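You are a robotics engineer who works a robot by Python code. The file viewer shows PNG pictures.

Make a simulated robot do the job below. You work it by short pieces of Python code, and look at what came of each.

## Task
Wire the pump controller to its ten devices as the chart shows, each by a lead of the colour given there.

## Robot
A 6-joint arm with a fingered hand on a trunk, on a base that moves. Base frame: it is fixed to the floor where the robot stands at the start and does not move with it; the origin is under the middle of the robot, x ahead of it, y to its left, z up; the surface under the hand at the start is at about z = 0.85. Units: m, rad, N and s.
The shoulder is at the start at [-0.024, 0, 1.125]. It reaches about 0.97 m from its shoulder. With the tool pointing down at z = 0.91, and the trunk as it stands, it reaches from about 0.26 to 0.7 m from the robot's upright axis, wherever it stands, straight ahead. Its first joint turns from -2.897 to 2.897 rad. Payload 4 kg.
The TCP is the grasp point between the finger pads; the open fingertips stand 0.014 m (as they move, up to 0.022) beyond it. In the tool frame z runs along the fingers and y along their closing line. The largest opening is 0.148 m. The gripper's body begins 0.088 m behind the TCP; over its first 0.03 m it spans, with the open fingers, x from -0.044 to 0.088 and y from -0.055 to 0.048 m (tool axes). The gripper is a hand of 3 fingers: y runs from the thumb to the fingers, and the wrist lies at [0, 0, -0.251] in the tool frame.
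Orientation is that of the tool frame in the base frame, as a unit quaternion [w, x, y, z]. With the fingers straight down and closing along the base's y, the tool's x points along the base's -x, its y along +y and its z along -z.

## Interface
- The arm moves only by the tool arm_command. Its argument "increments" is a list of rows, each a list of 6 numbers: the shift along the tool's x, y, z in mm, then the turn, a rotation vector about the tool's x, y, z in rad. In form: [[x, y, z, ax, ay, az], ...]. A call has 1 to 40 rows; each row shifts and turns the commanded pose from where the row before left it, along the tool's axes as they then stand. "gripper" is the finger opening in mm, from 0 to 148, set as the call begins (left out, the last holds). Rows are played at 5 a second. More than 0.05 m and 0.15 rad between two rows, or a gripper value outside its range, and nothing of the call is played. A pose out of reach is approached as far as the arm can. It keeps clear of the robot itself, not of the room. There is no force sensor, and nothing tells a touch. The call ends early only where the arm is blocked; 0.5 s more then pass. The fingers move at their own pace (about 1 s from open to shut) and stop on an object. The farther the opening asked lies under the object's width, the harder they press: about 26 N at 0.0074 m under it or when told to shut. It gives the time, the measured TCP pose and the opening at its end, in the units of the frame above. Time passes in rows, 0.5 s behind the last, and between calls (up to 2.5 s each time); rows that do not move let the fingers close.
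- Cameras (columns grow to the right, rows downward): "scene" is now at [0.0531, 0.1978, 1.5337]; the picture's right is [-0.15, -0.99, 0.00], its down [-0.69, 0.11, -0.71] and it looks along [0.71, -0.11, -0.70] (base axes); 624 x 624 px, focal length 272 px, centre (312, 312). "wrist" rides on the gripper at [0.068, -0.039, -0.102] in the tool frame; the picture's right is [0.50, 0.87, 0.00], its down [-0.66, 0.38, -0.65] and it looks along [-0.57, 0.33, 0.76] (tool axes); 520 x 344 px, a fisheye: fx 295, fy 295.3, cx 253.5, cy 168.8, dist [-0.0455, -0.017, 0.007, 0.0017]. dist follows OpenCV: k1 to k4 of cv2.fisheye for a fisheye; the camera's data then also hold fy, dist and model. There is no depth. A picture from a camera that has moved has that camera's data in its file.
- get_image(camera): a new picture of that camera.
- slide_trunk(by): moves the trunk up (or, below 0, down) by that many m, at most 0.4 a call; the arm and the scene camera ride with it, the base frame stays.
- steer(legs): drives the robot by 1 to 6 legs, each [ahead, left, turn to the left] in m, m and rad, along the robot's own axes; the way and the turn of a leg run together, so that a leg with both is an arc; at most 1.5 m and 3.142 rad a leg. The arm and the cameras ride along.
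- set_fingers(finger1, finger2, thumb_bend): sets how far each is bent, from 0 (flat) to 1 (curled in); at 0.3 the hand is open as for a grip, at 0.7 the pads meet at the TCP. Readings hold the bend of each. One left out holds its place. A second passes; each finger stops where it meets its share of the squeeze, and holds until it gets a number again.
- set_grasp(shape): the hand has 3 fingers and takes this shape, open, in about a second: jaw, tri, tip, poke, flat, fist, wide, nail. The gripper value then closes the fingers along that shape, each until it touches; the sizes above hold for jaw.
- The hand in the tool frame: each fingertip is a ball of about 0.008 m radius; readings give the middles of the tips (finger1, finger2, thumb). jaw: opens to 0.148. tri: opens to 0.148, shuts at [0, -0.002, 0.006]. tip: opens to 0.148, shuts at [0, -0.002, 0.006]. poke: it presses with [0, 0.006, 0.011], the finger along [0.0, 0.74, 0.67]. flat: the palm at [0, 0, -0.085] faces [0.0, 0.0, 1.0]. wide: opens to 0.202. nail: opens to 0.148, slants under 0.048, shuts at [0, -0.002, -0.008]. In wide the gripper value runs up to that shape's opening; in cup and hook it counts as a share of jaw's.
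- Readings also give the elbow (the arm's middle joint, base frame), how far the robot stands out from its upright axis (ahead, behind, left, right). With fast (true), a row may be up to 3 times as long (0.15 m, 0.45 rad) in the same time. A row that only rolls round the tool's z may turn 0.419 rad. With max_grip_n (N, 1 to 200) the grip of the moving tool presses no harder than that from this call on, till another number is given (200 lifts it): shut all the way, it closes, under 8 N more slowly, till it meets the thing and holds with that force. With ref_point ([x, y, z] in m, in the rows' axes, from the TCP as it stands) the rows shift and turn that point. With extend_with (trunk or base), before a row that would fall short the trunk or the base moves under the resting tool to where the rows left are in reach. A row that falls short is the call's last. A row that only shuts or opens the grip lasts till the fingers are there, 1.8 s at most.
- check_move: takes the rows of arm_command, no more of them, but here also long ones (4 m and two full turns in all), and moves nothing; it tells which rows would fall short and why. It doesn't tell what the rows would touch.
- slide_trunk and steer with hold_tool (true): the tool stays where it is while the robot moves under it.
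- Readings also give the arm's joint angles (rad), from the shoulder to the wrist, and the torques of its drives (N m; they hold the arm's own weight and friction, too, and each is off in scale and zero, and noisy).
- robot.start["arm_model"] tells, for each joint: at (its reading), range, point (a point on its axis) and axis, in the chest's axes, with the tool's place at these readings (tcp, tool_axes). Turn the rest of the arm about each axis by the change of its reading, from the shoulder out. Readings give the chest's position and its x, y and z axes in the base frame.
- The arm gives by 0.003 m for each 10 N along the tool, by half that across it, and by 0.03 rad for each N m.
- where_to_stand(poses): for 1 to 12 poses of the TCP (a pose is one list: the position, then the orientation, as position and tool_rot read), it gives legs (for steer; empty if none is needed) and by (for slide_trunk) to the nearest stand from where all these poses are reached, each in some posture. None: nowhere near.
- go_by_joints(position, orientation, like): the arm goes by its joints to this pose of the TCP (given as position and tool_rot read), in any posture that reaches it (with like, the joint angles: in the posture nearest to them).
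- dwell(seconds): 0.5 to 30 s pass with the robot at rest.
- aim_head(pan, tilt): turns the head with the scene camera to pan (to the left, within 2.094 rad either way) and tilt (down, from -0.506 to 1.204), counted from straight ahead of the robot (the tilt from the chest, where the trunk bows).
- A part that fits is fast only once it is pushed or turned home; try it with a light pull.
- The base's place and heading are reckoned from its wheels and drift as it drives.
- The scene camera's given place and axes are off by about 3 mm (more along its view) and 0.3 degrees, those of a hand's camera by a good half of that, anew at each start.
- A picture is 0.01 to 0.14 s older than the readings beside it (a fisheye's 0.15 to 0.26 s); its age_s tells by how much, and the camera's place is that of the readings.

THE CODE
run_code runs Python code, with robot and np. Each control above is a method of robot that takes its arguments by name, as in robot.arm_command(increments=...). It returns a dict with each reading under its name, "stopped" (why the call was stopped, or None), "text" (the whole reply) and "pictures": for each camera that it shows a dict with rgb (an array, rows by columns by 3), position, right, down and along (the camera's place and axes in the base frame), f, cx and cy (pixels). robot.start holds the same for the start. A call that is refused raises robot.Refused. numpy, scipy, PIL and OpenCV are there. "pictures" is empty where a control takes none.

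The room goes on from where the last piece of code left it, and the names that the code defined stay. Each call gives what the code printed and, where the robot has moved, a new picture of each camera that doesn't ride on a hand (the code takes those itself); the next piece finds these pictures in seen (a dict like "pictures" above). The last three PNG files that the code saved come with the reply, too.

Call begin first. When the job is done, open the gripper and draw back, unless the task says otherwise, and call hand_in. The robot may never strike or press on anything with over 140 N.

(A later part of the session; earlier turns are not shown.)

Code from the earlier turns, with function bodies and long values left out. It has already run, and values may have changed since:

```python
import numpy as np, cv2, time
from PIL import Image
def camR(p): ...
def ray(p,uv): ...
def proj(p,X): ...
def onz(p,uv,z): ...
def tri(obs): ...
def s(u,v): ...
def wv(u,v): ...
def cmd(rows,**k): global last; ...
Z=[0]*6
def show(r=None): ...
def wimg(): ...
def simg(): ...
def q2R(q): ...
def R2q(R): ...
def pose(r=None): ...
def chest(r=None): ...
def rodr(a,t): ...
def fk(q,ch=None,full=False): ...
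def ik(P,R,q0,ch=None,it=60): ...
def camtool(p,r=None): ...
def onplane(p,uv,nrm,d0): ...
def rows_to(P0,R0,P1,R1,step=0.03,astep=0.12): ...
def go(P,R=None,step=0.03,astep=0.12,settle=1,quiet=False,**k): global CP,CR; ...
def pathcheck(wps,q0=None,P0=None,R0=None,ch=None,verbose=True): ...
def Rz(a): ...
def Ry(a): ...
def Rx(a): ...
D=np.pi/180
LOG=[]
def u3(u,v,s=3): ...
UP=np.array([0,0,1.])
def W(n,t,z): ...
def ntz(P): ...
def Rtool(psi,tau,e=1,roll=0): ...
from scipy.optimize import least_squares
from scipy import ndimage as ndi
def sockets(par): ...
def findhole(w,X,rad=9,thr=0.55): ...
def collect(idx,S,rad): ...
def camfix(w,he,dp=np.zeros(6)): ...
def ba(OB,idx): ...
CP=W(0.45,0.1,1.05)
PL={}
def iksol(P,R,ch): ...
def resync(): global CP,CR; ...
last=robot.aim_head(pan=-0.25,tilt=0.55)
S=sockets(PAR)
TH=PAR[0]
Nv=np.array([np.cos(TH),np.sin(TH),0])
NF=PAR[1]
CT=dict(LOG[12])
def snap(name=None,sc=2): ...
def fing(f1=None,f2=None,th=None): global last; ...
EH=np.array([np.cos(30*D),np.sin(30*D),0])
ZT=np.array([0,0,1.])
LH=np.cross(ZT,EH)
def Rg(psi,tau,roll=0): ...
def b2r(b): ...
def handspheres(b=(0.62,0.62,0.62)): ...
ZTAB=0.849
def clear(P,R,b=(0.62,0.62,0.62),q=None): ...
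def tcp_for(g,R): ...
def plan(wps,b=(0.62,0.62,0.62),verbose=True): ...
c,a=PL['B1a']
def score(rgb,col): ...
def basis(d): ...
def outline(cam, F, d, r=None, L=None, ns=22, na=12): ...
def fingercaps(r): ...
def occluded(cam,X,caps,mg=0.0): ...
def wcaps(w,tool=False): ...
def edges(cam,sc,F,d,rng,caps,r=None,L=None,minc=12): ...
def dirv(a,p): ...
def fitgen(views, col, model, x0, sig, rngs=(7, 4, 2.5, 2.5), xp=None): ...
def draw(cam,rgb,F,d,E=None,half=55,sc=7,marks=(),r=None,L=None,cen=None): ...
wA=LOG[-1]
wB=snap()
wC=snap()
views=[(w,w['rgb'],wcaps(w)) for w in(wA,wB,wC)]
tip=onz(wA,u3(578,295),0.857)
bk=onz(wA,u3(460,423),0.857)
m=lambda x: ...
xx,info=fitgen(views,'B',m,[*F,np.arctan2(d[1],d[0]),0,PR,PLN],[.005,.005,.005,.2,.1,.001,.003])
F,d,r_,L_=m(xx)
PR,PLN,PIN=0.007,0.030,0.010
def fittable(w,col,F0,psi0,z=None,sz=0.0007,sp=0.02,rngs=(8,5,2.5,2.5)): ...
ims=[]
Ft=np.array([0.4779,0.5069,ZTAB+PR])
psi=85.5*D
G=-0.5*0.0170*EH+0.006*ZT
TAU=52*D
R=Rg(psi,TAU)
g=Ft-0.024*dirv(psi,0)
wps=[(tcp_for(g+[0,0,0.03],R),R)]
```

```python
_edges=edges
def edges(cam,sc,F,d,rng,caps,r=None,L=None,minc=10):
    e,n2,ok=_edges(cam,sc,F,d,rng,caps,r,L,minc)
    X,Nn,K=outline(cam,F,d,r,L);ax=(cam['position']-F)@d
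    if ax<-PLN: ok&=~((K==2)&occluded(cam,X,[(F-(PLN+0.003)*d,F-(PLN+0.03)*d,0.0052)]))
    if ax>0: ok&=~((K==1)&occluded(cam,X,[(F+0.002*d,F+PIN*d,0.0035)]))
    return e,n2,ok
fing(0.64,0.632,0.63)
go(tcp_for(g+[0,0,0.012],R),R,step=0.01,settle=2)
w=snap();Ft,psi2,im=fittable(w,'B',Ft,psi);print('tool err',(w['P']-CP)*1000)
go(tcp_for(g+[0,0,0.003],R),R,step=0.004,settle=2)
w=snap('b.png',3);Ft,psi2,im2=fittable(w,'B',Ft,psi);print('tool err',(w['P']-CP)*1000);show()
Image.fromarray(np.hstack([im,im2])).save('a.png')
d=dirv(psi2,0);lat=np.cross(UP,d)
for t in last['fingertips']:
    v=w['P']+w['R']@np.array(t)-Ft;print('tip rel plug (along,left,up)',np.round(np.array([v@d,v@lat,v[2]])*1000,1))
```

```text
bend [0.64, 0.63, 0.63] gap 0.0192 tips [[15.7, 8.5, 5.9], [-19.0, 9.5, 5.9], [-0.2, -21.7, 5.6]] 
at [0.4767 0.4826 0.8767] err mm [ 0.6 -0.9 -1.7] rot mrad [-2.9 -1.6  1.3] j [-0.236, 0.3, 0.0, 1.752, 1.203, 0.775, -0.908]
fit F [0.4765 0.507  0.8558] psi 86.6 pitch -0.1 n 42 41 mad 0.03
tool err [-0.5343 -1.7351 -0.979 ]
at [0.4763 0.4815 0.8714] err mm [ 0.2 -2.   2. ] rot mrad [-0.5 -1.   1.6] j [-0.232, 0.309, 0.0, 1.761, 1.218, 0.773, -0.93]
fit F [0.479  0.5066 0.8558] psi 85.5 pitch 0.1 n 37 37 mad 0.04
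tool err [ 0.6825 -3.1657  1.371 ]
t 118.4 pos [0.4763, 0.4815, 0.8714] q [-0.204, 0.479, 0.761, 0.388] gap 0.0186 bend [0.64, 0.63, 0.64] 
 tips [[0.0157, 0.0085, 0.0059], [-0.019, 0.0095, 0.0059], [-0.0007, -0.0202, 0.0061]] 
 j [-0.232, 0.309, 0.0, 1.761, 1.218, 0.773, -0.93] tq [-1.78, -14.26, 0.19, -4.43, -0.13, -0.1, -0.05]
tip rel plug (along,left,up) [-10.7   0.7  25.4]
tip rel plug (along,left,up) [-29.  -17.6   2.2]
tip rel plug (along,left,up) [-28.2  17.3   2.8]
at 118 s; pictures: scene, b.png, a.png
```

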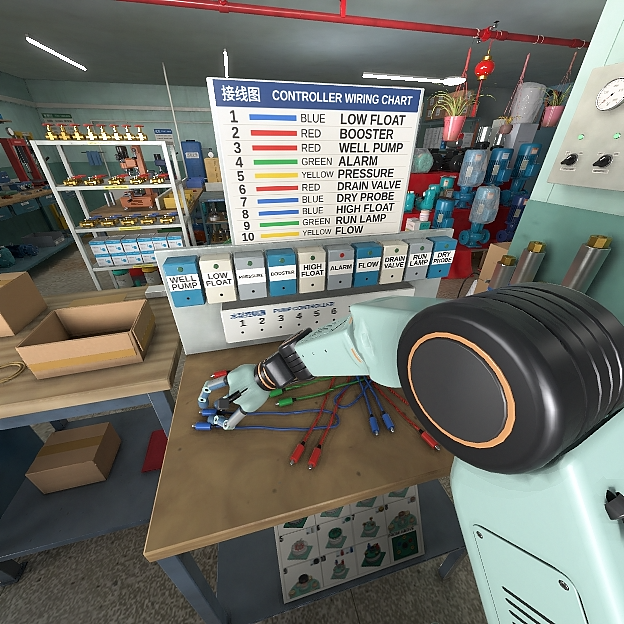

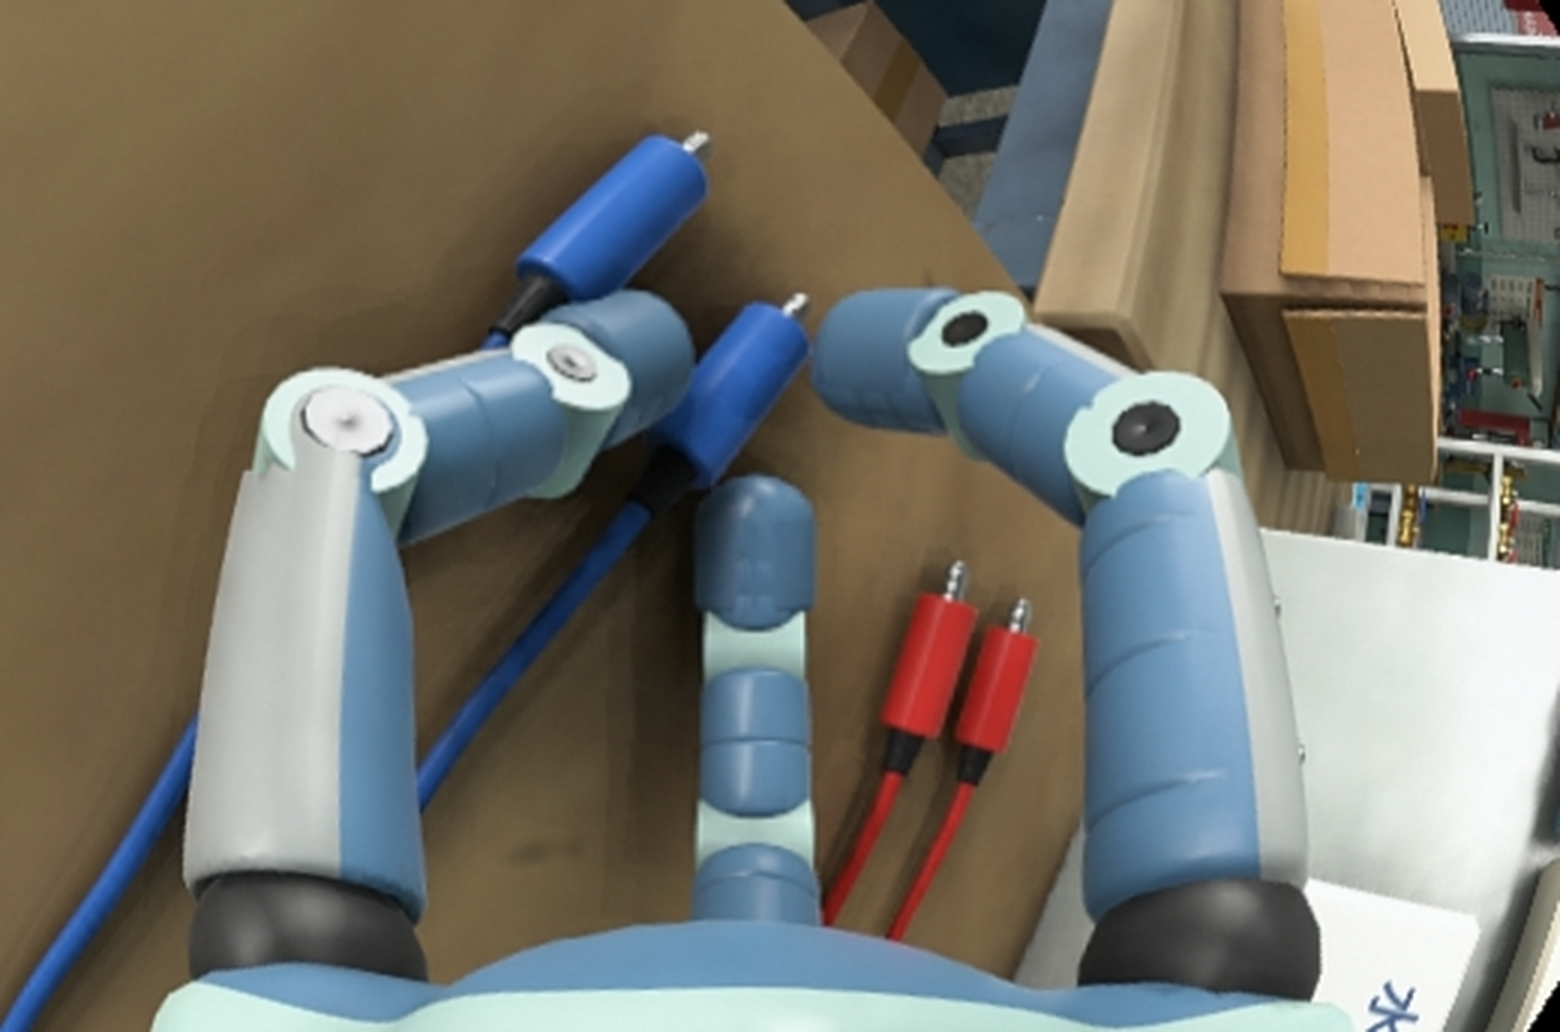

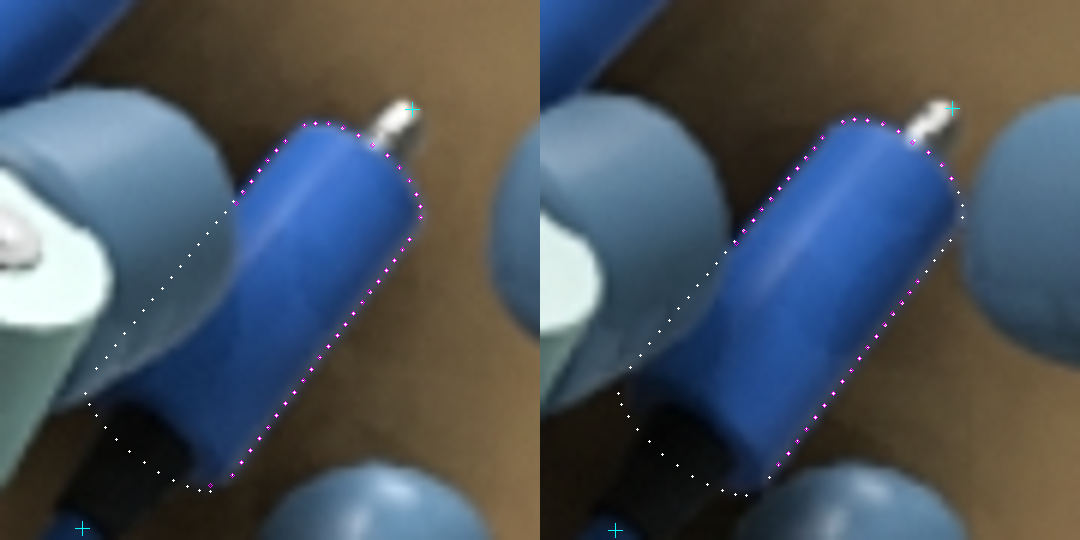

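```python
def tipsrel(w,F,d):
    lat=np.cross(UP,d);lat/=np.linalg.norm(lat);u=np.cross(d,lat)
    o=np.array([[v@d,v@lat,v@u] for v in[w['P']+w['R']@np.array(t)-F for t in w['r']['fingertips']]])
    print('tips rel plug (along,left,up) f1,f2,th',np.round(o*1000,1).tolist());return o
go(CP+[0,0,0.003],settle=0);go(CP+0.0035*d,settle=0);go(CP-[0,0,0.003],settle=2)
w=snap();Ft,psi2,im=fittable(w,'B',Ft,psi);tipsrel(w,Ft,dirv(psi2,0));print(last['joint torques'])
fing(None,0.72,0.72);cmd([Z,Z]);show()
w=snap('b.png',3);Ft,psi2,im2=fittable(w,'B',Ft,psi,sz=0.002,sp=0.1);tipsrel(w,Ft,dirv(psi2,0))
Image.fromarray(np.hstack([im,im2])).save('a.png')
```

```text
at [0.4752 0.4813 0.873 ] err mm [-0.9 -2.2  0.6] rot mrad [-3.9 -0.3  4.9] j [-0.236, 0.307, 0.0, 1.756, 1.213, 0.773, -0.922]
at [0.4762 0.4866 0.8714] err mm [-0.1 -0.4 -1. ] rot mrad [-2.8 -0.5  3. ] j [-0.243, 0.312, 0.0, 1.751, 1.213, 0.766, -0.918]
at [0.4758 0.4863 0.8713] err mm [-0.5 -0.7  1.9] rot mrad [-3.9 -0.3  4.9] j [-0.241, 0.314, 0.0, 1.751, 1.216, 0.768, -0.922]
fit F [0.478  0.5064 0.8557] psi 85.7 pitch -0.1 n 40 39 mad 0.06
tips rel plug (along,left,up) f1,f2,th [[-5.8, 0.3, 25.6], [-24.1, -18.0, 2.4], [-23.2, 17.1, 3.2]]
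[-1.38, -15.93, 0.3, -4.98, -0.07, -0.04, 0.04]
bend [0.64, 0.68, 0.69] gap 0.0131 tips [[15.7, 8.5, 5.9], [-8.2, 8.5, 6.5], [0.5, -14.9, 7.9]] 
t 122.6 pos [0.4758, 0.485, 0.8706] q [-0.203, 0.479, 0.762, 0.387] gap 0.0131 bend [0.64, 0.68, 0.69] 
 tips [[0.0157, 0.0085, 0.0059], [-0.0082, 0.0085, 0.0065], [0.0005, -0.0149, 0.0079]] 
 j [-0.241, 0.314, 0.0, 1.752, 1.216, 0.766, -0.925] tq [-2.08, -16.98, 0.32, -5.92, 0.4, 0.19, 0.05]
fit F [0.4797 0.5103 0.856 ] psi 88.5 pitch 0.0 n 19 18 mad 0.07
tips rel plug (along,left,up) f1,f2,th [[-9.9, 2.3, 24.6], [-22.8, -9.1, 8.0], [-23.1, 15.6, 3.8]]
at 123 s; pictures: scene, b.png, a.png
```

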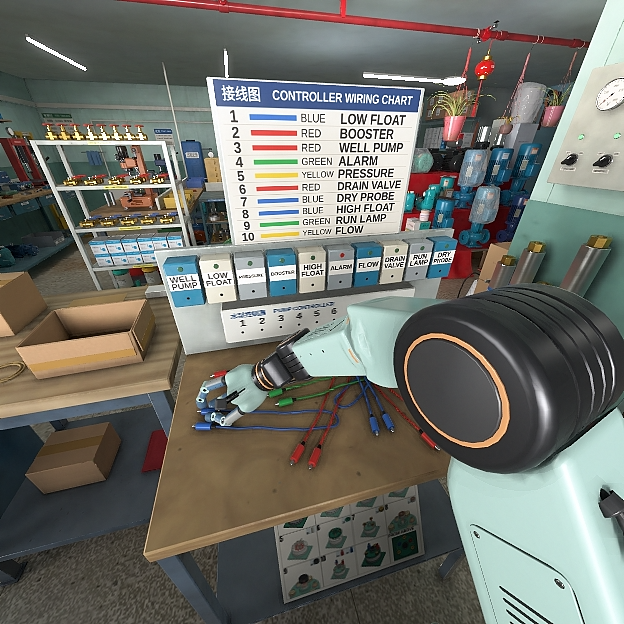

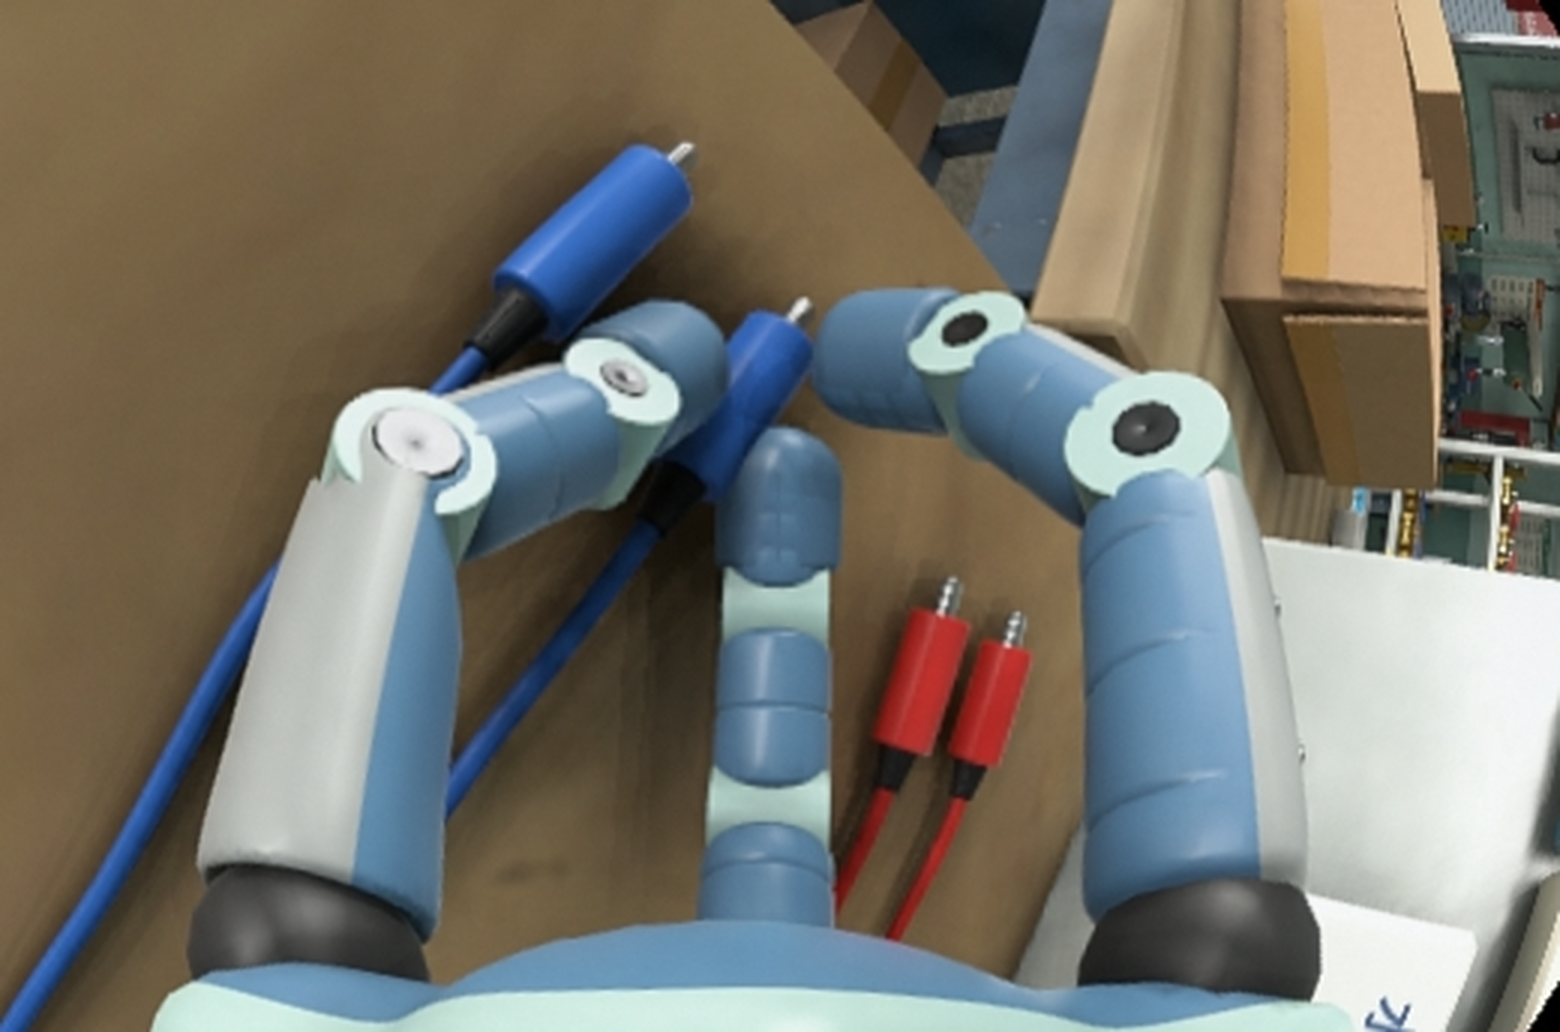

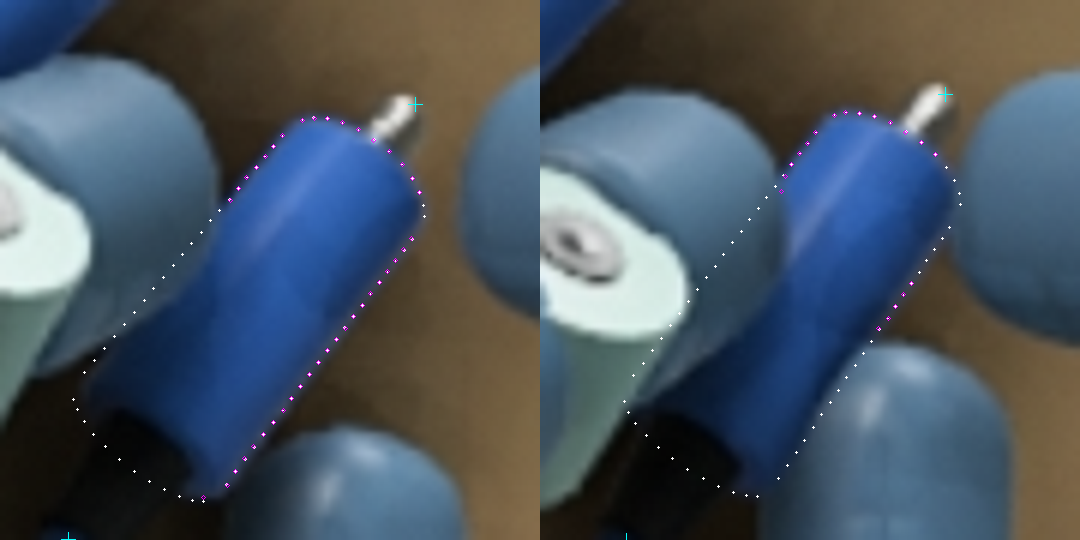

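```python
go(CP+[0,0,0.012],step=0.004,settle=3);show()
w=snap('b.png',3)
dT=np.cos(TAU)*EH+np.sin(TAU)*ZT
def handdir(tau,yaw): 
    return np.cos(yaw)*(np.cos(tau)*EH+np.sin(tau)*ZT)+np.sin(yaw)*LH
def fithand(w,col,x0,sig=(.003,.003,.003,.2,.1),rngs=(8,5,2.5,2.5),xp=None):
    m=lambda x:(x[:3],handdir(x[3],x[4]),PR,PLN)
    x,info=fitgen([(CT,w['rgb'],wcaps(w,True))],col,m,x0,sig,rngs,xp)
    F,d=m(x)[:2]
    print('hand F',np.round(x[:3]*1000,1),'tip',np.round((F+PIN*d)*1000,1),'tau %.1f yaw %.1f'%(x[3]/D,x[4]/D),'n',info['n'],info['inl'],'mad %.2f'%info['mad'],'sd',np.round(info['sd']*[1000,1000,1000,57,57],1))
    lat=LH-(LH@d)*d;lat=-lat/np.linalg.norm(lat);u=np.cross(d,lat)
    print('  tips rel',np.round(np.array([[v@d,v@lat,v@u] for v in np.array(w['r']['fingertips'])-F])*1000,1).tolist())
    return x,draw(CT,w['rgb'],F,d,info['E'][0],45,8)
wp_=LOG[-2];x0=[*(wp_['R'].T@(Ft-wp_['P'])),TAU,0]
xh,im=fithand(w,'B',x0);Image.fromarray(im).save('a.png');print(x0)
```

```text
at [0.476  0.4854 0.8795] err mm [-0.3 -1.6 -1.9] rot mrad [-4.7 -3.5  1.5] j [-0.243, 0.298, 0.0, 1.745, 1.196, 0.773, -0.894]
t 124.1 pos [0.476, 0.4854, 0.8795] q [-0.202, 0.479, 0.762, 0.387] gap 0.0135 bend [0.64, 0.68, 0.69] 
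 tips [[0.0157, 0.0085, 0.0059], [-0.0082, 0.0085, 0.0065], [0.0005, -0.0149, 0.0079]] 
 j [-0.243, 0.298, 0.0, 1.745, 1.196, 0.773, -0.894] tq [-1.5, -17.96, 0.17, -6.92, 0.72, 0.33, 0.03]
hand F [ 3.1  3.3 29. ] tip [ 8.4  6.2 37. ] tau 52.6 yaw -0.7 n 20 19 mad 0.06 sd [1.  0.5 2.  4.9 3.3]
  tips rel [[-10.2, 1.9, 24.8], [-22.4, -9.9, 8.0], [-23.5, 14.8, 3.8]]
[np.float64(0.003459177206344299), np.float64(0.003459317550848447), np.float64(0.028964013793728254), 0.9075712110370514, 0]
at 124 s; pictures: scene, b.png, a.png
```

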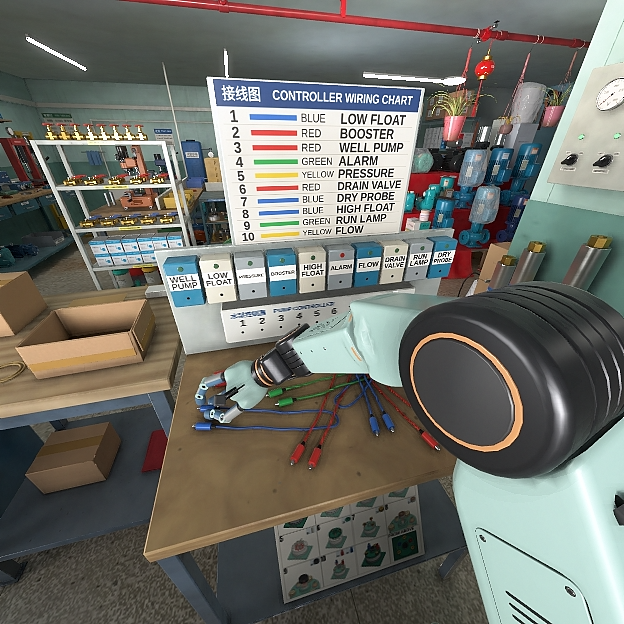

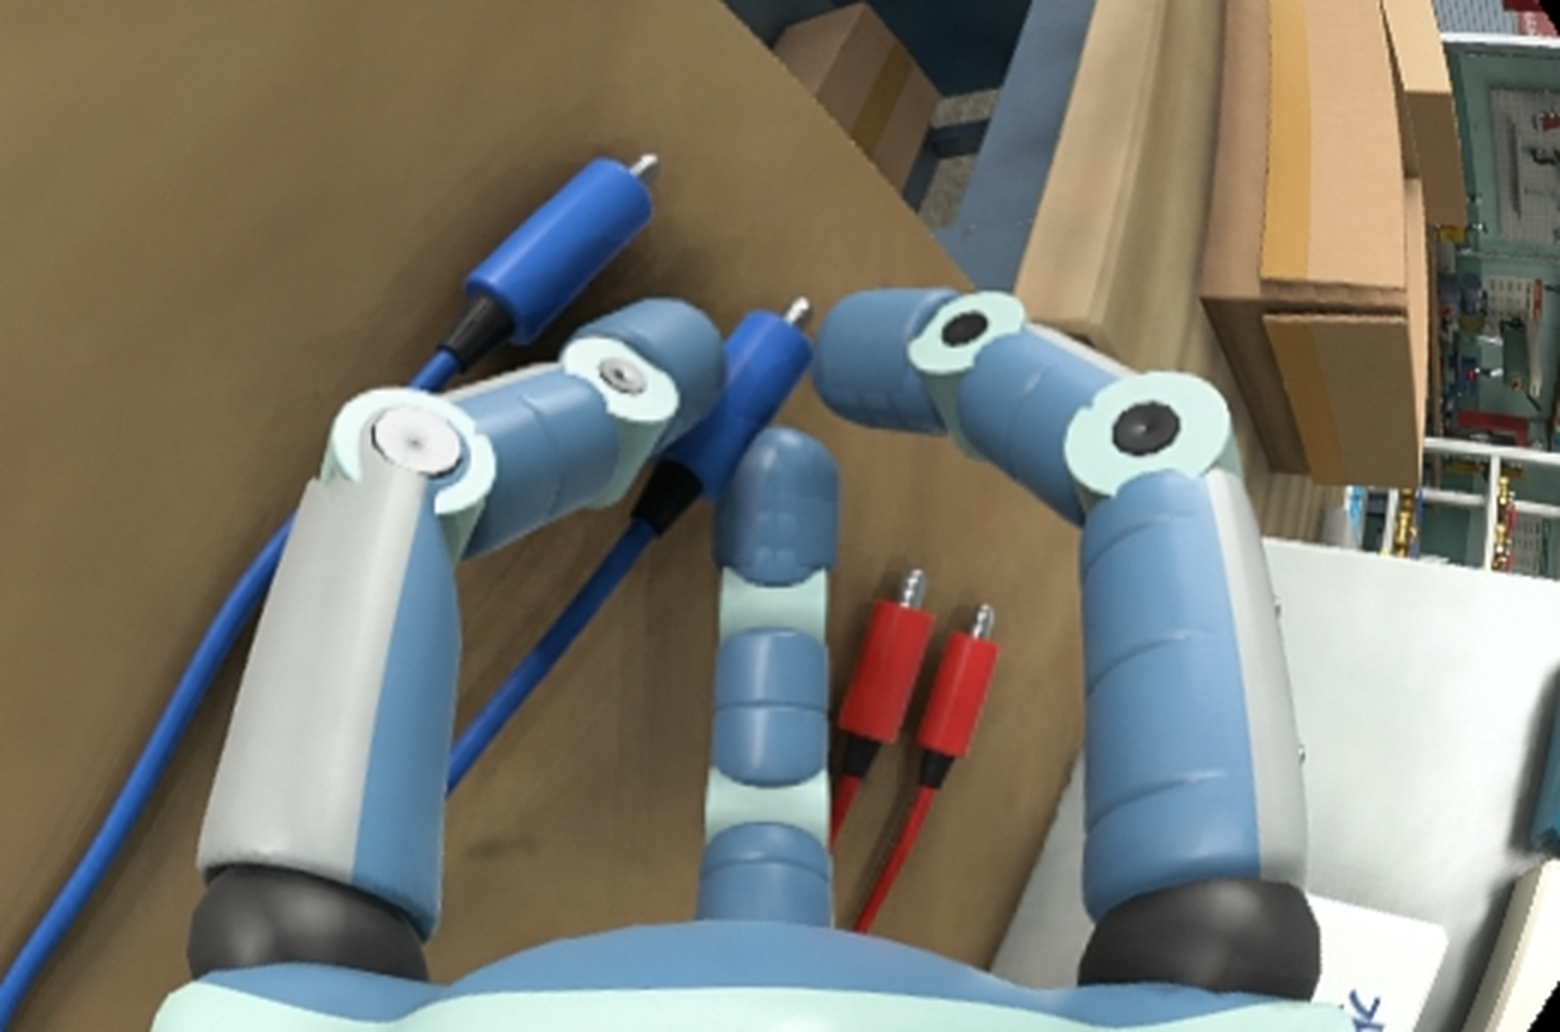

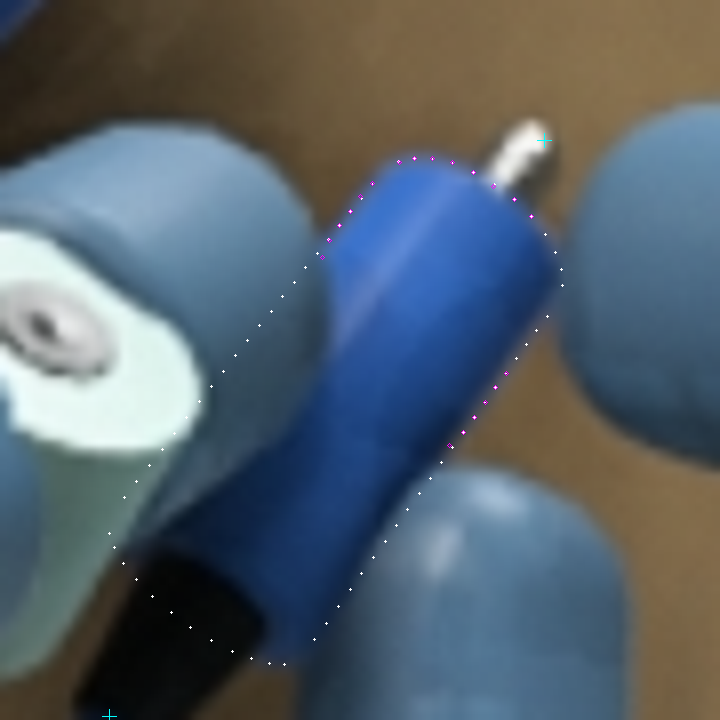

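```python
go(CP-[0,0,0.011],step=0.004,settle=1)
fing(0.6,0.652,0.65)
w=snap();Ft,psi2,im=fittable(w,'B',Ft,psi);o=tipsrel(w,Ft,dirv(psi2,0));print(last['joint torques'])
d=dirv(psi2,0);lat=np.cross(UP,d);mid=o[1:].mean(0)
go(CP+d*(-0.0235-mid[0])-lat*mid[1],settle=0)
go(CP-[0,0,0.004],step=0.002,settle=1)
w=snap();Ft,psi2,im=fittable(w,'B',Ft,psi);o=tipsrel(w,Ft,dirv(psi2,0));print(last['joint torques'])
fing(None,0.8,0.8);cmd([Z,Z]);show()
w=snap();Ft,psi2,im2=fittable(w,'B',Ft,psi,sz=0.001,sp=0.05);tipsrel(w,Ft,dirv(psi2,0))
x0=[*(w['R'].T@(Ft-w['P'])),TAU,0]
go(CP+[0,0,0.015],step=0.004,settle=3);show()
w=snap('b.png',3)
xh,im3=fithand(w,'B',x0);Image.fromarray(np.hstack([im,im2,cv2.resize(im3,(540,540))])).save('a.png')
```

```text
at [0.4766 0.4869 0.8699] err mm [ 0.3 -0.1 -0.5] rot mrad [-4.7 -3.5  1.5] j [-0.241, 0.316, 0.0, 1.751, 1.218, 0.768, -0.925]
bend [0.6, 0.66, 0.66] gap 0.0236 tips [[23.2, 12.9, 5.6], [-11.4, 11.1, 7.4], [-1.0, -17.7, 6.9]] 
fit F [0.4783 0.5079 0.8557] psi 88.2 pitch -0.1 n 31 31 mad 0.09
tips rel plug (along,left,up) f1,f2,th [[-2.8, 0.9, 31.9], [-21.2, -14.1, 6.6], [-23.6, 16.2, 2.7]]
[-1.37, -15.17, 0.46, -5.22, 0.22, -0.44, -0.07]
at [0.4762 0.4845 0.8717] err mm [-1.2 -1.3  1.3] rot mrad [-2.3 -1.3  4.5] j [-0.237, 0.314, 0.0, 1.749, 1.215, 0.773, -0.92]
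at [0.4756 0.4847 0.8699] err mm [-1.8 -1.1  3.5] rot mrad [1.3 3.7 5.9] j [-0.237, 0.318, 0.0, 1.751, 1.222, 0.775, -0.927]
fit F [0.4776 0.5068 0.8556] psi 88.2 pitch -0.1 n 31 31 mad 0.13
tips rel plug (along,left,up) f1,f2,th [[-2.9, 0.9, 31.0], [-21.1, -14.0, 5.5], [-22.5, 16.1, 2.7]]
[2.06, -11.47, 0.25, -3.49, -0.81, -1.95, -0.17]
bend [0.6, 0.75, 0.69] gap 0.0143 tips [[23.2, 12.9, 5.6], [3.9, 5.7, -2.4], [-0.1, -4.8, 4.0]] 
t 129.2 pos [0.4776, 0.4832, 0.8663] q [-0.203, 0.478, 0.762, 0.386] gap 0.0142 bend [0.6, 0.76, 0.7] 
 tips [[0.0232, 0.0129, 0.0056], [0.0039, 0.0057, -0.0024], [-0.0001, -0.0048, 0.004]] 
 j [-0.237, 0.321, 0.0, 1.752, 1.223, 0.766, -0.937] tq [-1.38, -17.36, 0.16, -5.81, 0.36, 0.12, 0.05]
fit F [0.484  0.5108 0.8557] psi 96.8 pitch -0.3 n 20 20 mad 0.06
tips rel plug (along,left,up) f1,f2,th [[-5.7, 6.1, 27.6], [-24.9, 6.4, 16.7], [-23.9, 13.4, 5.8]]
at [0.4766 0.4855 0.8803] err mm [-0.8 -0.3 -1.1] rot mrad [-7.1 -1.3  5.5] j [-0.239, 0.3, 0.0, 1.74, 1.192, 0.777, -0.89]
t 130.7 pos [0.4766, 0.4855, 0.8803] q [-0.203, 0.478, 0.763, 0.385] gap 0.0142 bend [0.6, 0.76, 0.7] 
 tips [[0.0232, 0.0129, 0.0056], [0.0039, 0.0057, -0.0024], [-0.0001, -0.0048, 0.004]] 
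 j [-0.239, 0.3, 0.0, 1.74, 1.192, 0.777, -0.89] tq [-1.79, -18.38, 0.29, -7.04, 0.73, 0.32, 0.06]
hand F [ 5.8  6.9 28.5] tip [11.3 10.3 36.1] tau 49.5 yaw 1.1 n 2 2 mad 0.38 sd [ 3.   1.2  2.8 11.1  5.6]
  tips rel [[-5.8, 3.4, 28.7], [-25.0, -0.4, 18.4], [-25.9, 6.6, 7.6]]
at 131 s; pictures: scene, b.png, a.png
```

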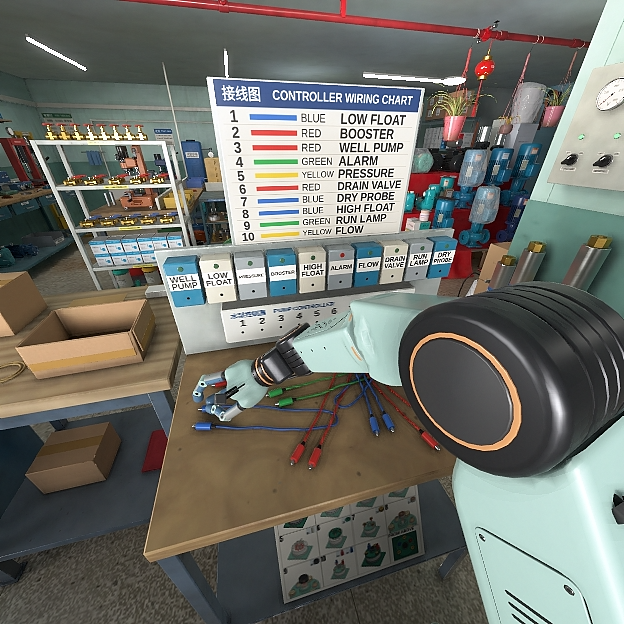

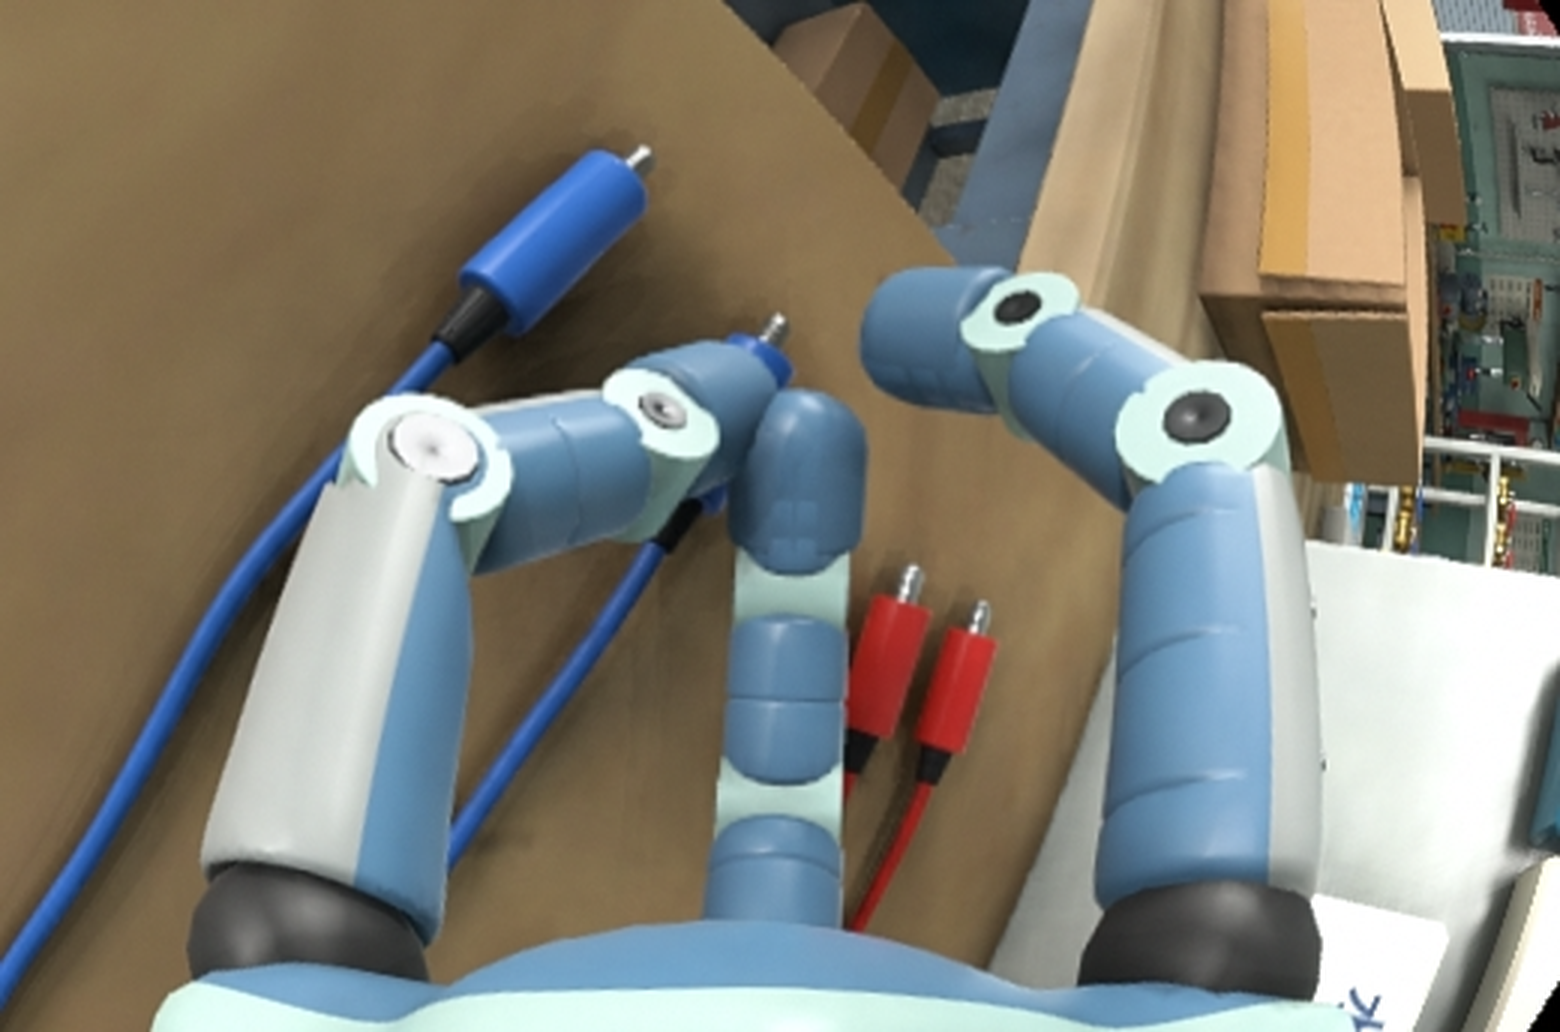

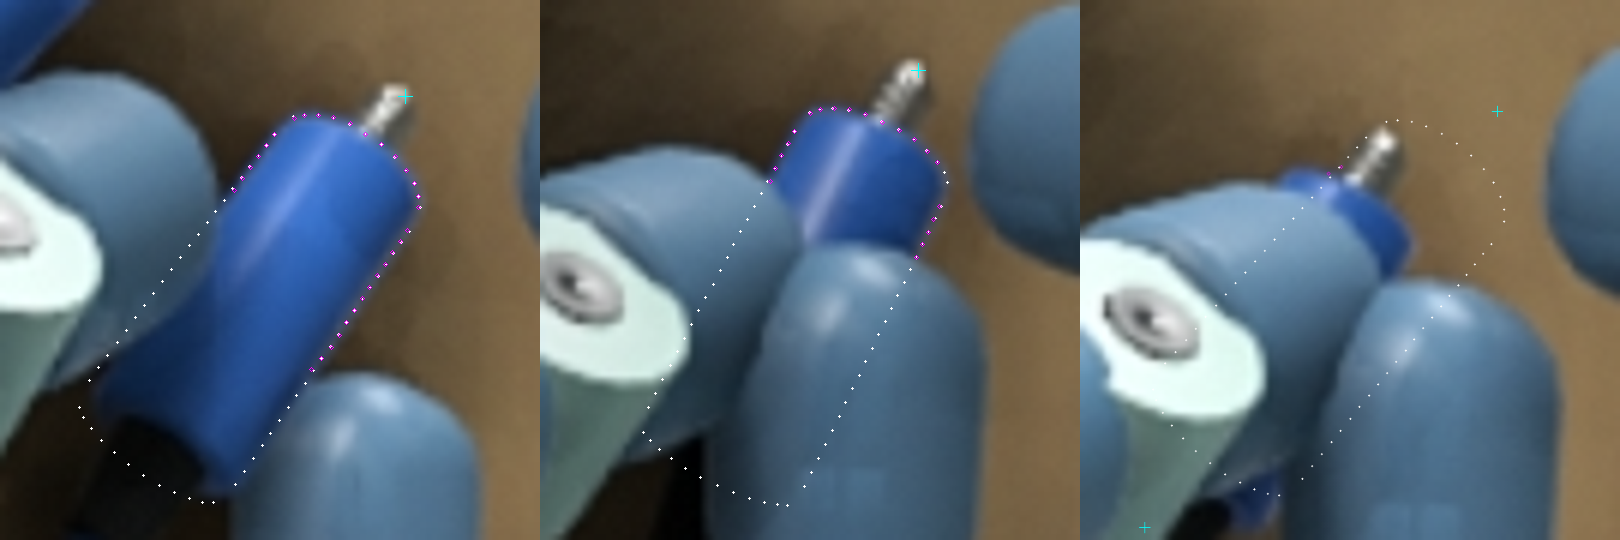

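```python
def setgrasp(rth,rf2):
    global EH,LH,G,EAZ
    th=np.array([0,-rth,0.006]);f2=np.array([-0.866*rf2,0.5*rf2,0.006]);v=f2-th
    LH=v/np.linalg.norm(v);EH=np.cross(LH,ZT);EAZ=np.arctan2(EH[1],EH[0]);G=(th+f2)/2;print('e az',EAZ/D,'G',G,'dist',np.linalg.norm(v))
def Rg(psi,tau,roll=0): return Rtool(psi,tau,1,roll)@Rz(-EAZ)
setgrasp(0.0095,0.0225)
go(CP+[0,0,0.02],settle=0)
fing(0.58,0.58,0.69);fing(0.58,0.59,0.695)
TAU=50*D
R=Rg(psi2,TAU);go(tcp_for(Ft-0.024*dirv(psi2,0)+[0,0,0.018],R),R,settle=3)
w=snap('b.png',3);Ft,psi2,im=fittable(w,'B',Ft,psi2);o=tipsrel(w,Ft,dirv(psi2,0));Image.fromarray(im).save('a.png')
```

```text
e az 43.19919737655233 G [-0.0097  0.0009  0.006 ] dist 0.028464499380807664
at [0.4768 0.4857 0.9003] err mm [-0.6 -0.1 -1.1] rot mrad [-6.8 -0.1  3.1] j [-0.243, 0.271, 0.0, 1.723, 1.147, 0.792, -0.826]
bend [0.57, 0.58, 0.69] gap 0.0233 tips [[28.5, 15.8, 6.3], [-27.9, 15.9, 5.6], [0.0, -9.5, 6.1]] 
bend [0.57, 0.59, 0.69] gap 0.0233 tips [[28.5, 15.8, 6.3], [-25.5, 13.4, 5.7], [0.0, -9.5, 6.1]] 
at [0.4792 0.4851 0.8816] err mm [-0.5 -0.6 -1. ] rot mrad [-5.2  1.8 -3.1] j [-0.218, 0.38, 0.0, 1.573, 1.016, 0.965, -1.077]
fit F [0.4878 0.5099 0.8558] psi 96.0 pitch -0.1 n 28 26 mad 0.05
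tips rel plug (along,left,up) f1,f2,th [[-0.4, 17.0, 45.0], [-26.9, -18.4, 14.1], [-25.1, 15.7, 16.1]]
at 135 s; pictures: scene, b.png, a.png
```

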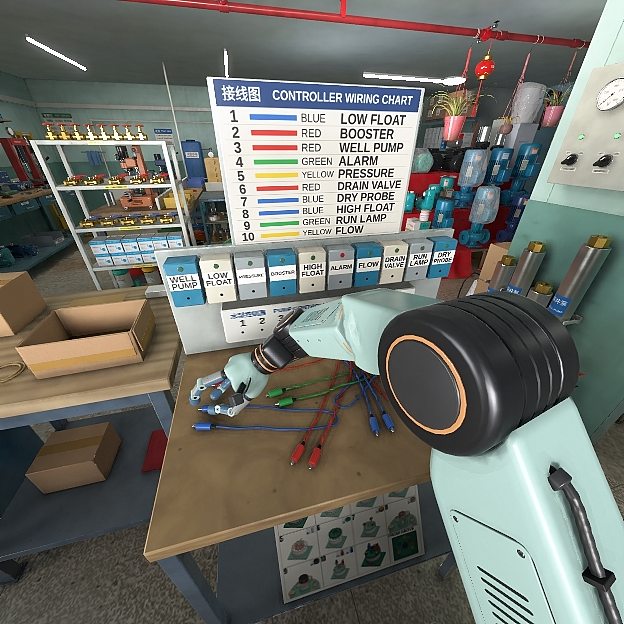

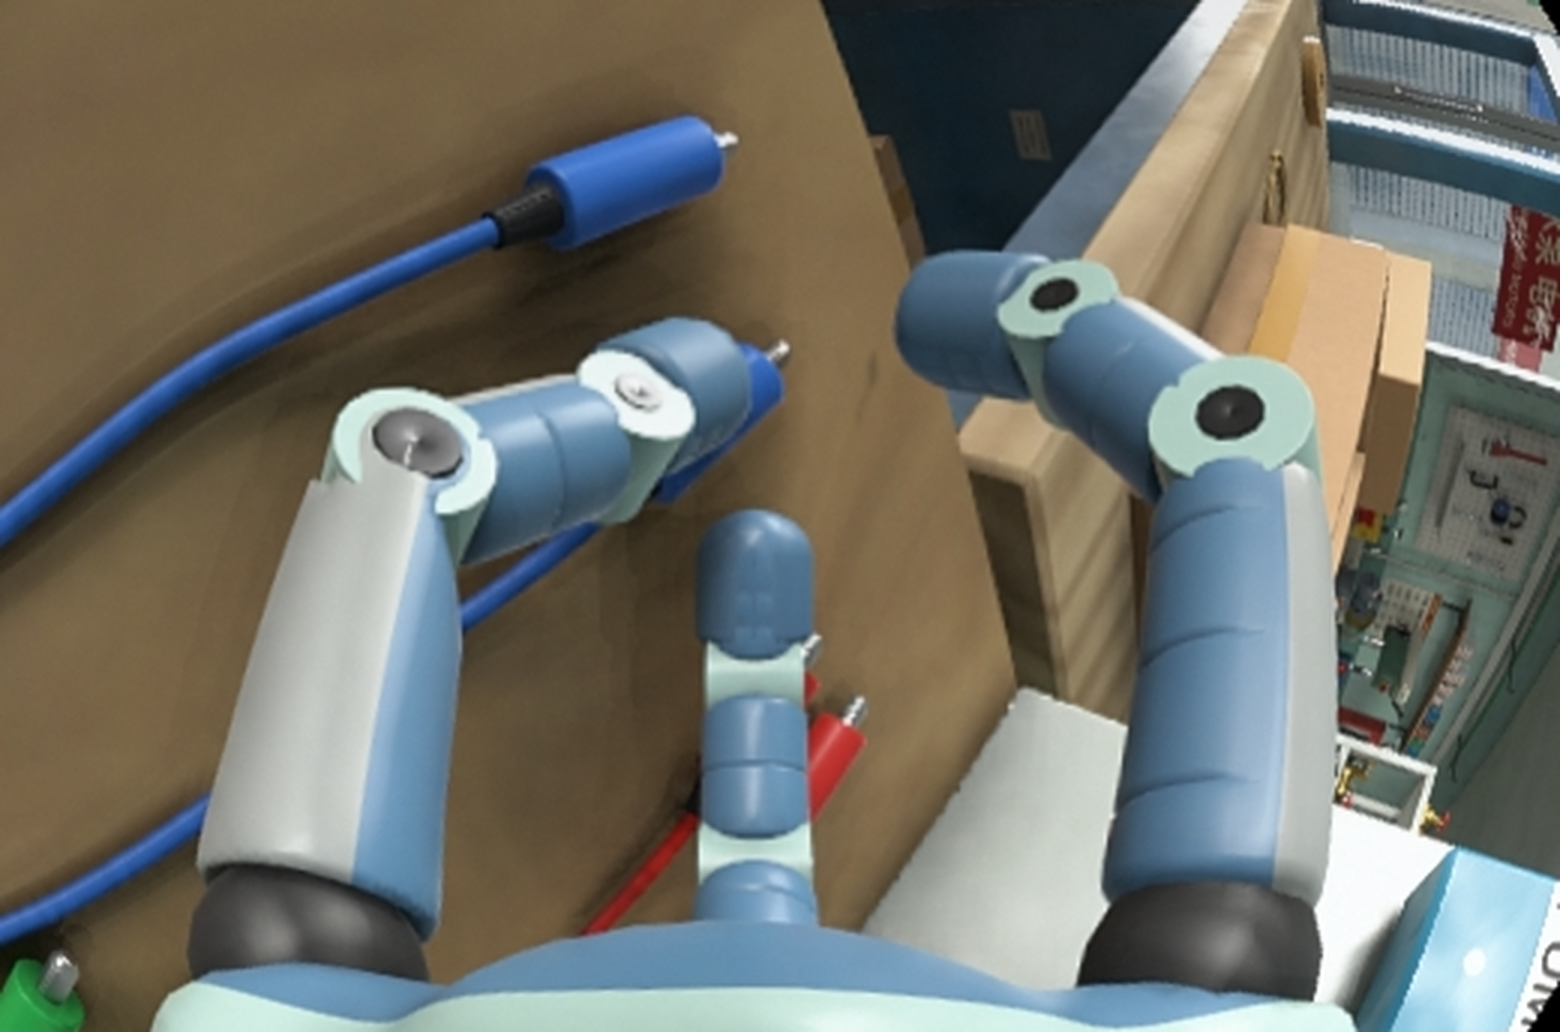

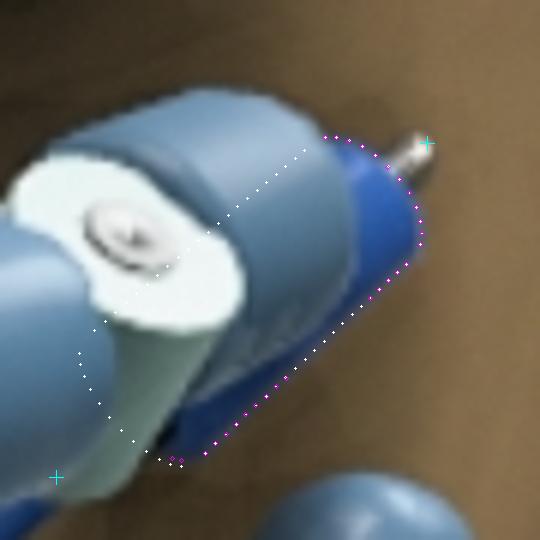

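```python
d=dirv(psi2,0);lat=np.cross(UP,d)
go(CP+0.002*d,settle=0);go(CP-[0,0,0.0135],step=0.004,settle=2)
w=snap();Ft,psi2,im=fittable(w,'B',Ft,psi2);o=tipsrel(w,Ft,dirv(psi2,0));print(last['joint torques'])
fing(None,0.68,None);cmd([Z,Z]);show()
w=snap();Ft,psi2,im2=fittable(w,'B',Ft,psi2,sz=0.001,sp=0.05);tipsrel(w,Ft,dirv(psi2,0))
x0=[*(w['R'].T@(Ft-w['P'])),TAU,0];print(x0)
go(CP+[0,0,0.015],step=0.004,settle=3);show()
w=snap('b.png',3)
xh,im3=fithand(w,'B',x0);Image.fromarray(np.hstack([im,im2,cv2.resize(im3,(540,540))])).save('a.png')
```

```text
at [0.4802 0.4877 0.8811] err mm [ 0.7  0.  -1.5] rot mrad [-2.5  4.  -5. ] j [-0.222, 0.382, 0.0, 1.569, 1.014, 0.963, -1.072]
at [0.4794 0.4855 0.8684] err mm [-0.1 -2.2 -0.7] rot mrad [-2.   0.  -6.9] j [-0.22, 0.396, 0.0, 1.587, 1.033, 0.948, -1.107]
fit F [0.4855 0.5115 0.8555] psi 94.7 pitch -0.2 n 38 37 mad 0.11
tips rel plug (along,left,up) f1,f2,th [[0.0, 16.7, 32.3], [-25.2, -18.8, 2.6], [-24.7, 14.8, 3.3]]
[-1.67, -18.57, 0.3, -5.61, 0.5, -0.01, 0.02]
bend [0.57, 0.63, 0.69] gap 0.0234 tips [[28.5, 15.8, 6.3], [-16.5, 10.0, 8.0], [0.0, -9.5, 6.1]] 
t 138.6 pos [0.4797, 0.4854, 0.8684] q [-0.189, 0.313, 0.851, 0.376] gap 0.0231 bend [0.57, 0.63, 0.7] 
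 tips [[0.0285, 0.0158, 0.0063], [-0.0166, 0.0097, 0.0086], [-0.0003, -0.0098, 0.0075]] 
 j [-0.22, 0.396, 0.0, 1.585, 1.033, 0.948, -1.107] tq [-2.24, -18.17, 0.35, -5.55, 0.44, 0.32, 0.03]
fit F [0.4818 0.5119 0.8552] psi 98.0 pitch -0.4 n 31 30 mad 0.20
tips rel plug (along,left,up) f1,f2,th [[-0.2, 12.7, 32.6], [-23.0, -13.1, 2.8], [-24.2, 12.3, 2.5]]
[np.float64(0.0018267590242879328), np.float64(0.00827656740431203), np.float64(0.027745287647646964), 0.8726646259971648, 0]
at [0.4795 0.4862 0.8819] err mm [ 0.  -1.5 -2.2] rot mrad [-4.2  4.7 -4.6] j [-0.222, 0.379, 0.0, 1.571, 1.014, 0.963, -1.072]
t 140.1 pos [0.4795, 0.4862, 0.8819] q [-0.191, 0.313, 0.851, 0.375] gap 0.0237 bend [0.57, 0.62, 0.68] 
 tips [[0.0285, 0.0158, 0.0063], [-0.0172, 0.0073, 0.0103], [-0.0002, -0.0109, 0.006]] 
 j [-0.222, 0.379, 0.0, 1.571, 1.014, 0.963, -1.072] tq [-1.93, -19.77, 0.39, -7.02, 0.81, 0.26, 0.05]
hand F [ 1.5  3.8 31.2] tip [ 6.   7.2 39.5] tau 56.3 yaw -3.7 n 31 31 mad 0.06 sd [0.8 0.5 1.7 3.4 3.5]
  tips rel [[-4.6, 10.1, 37.0], [-24.6, -13.8, 2.2], [-26.6, 11.3, 4.5]]
at 140 s; pictures: scene, b.png, a.png
```

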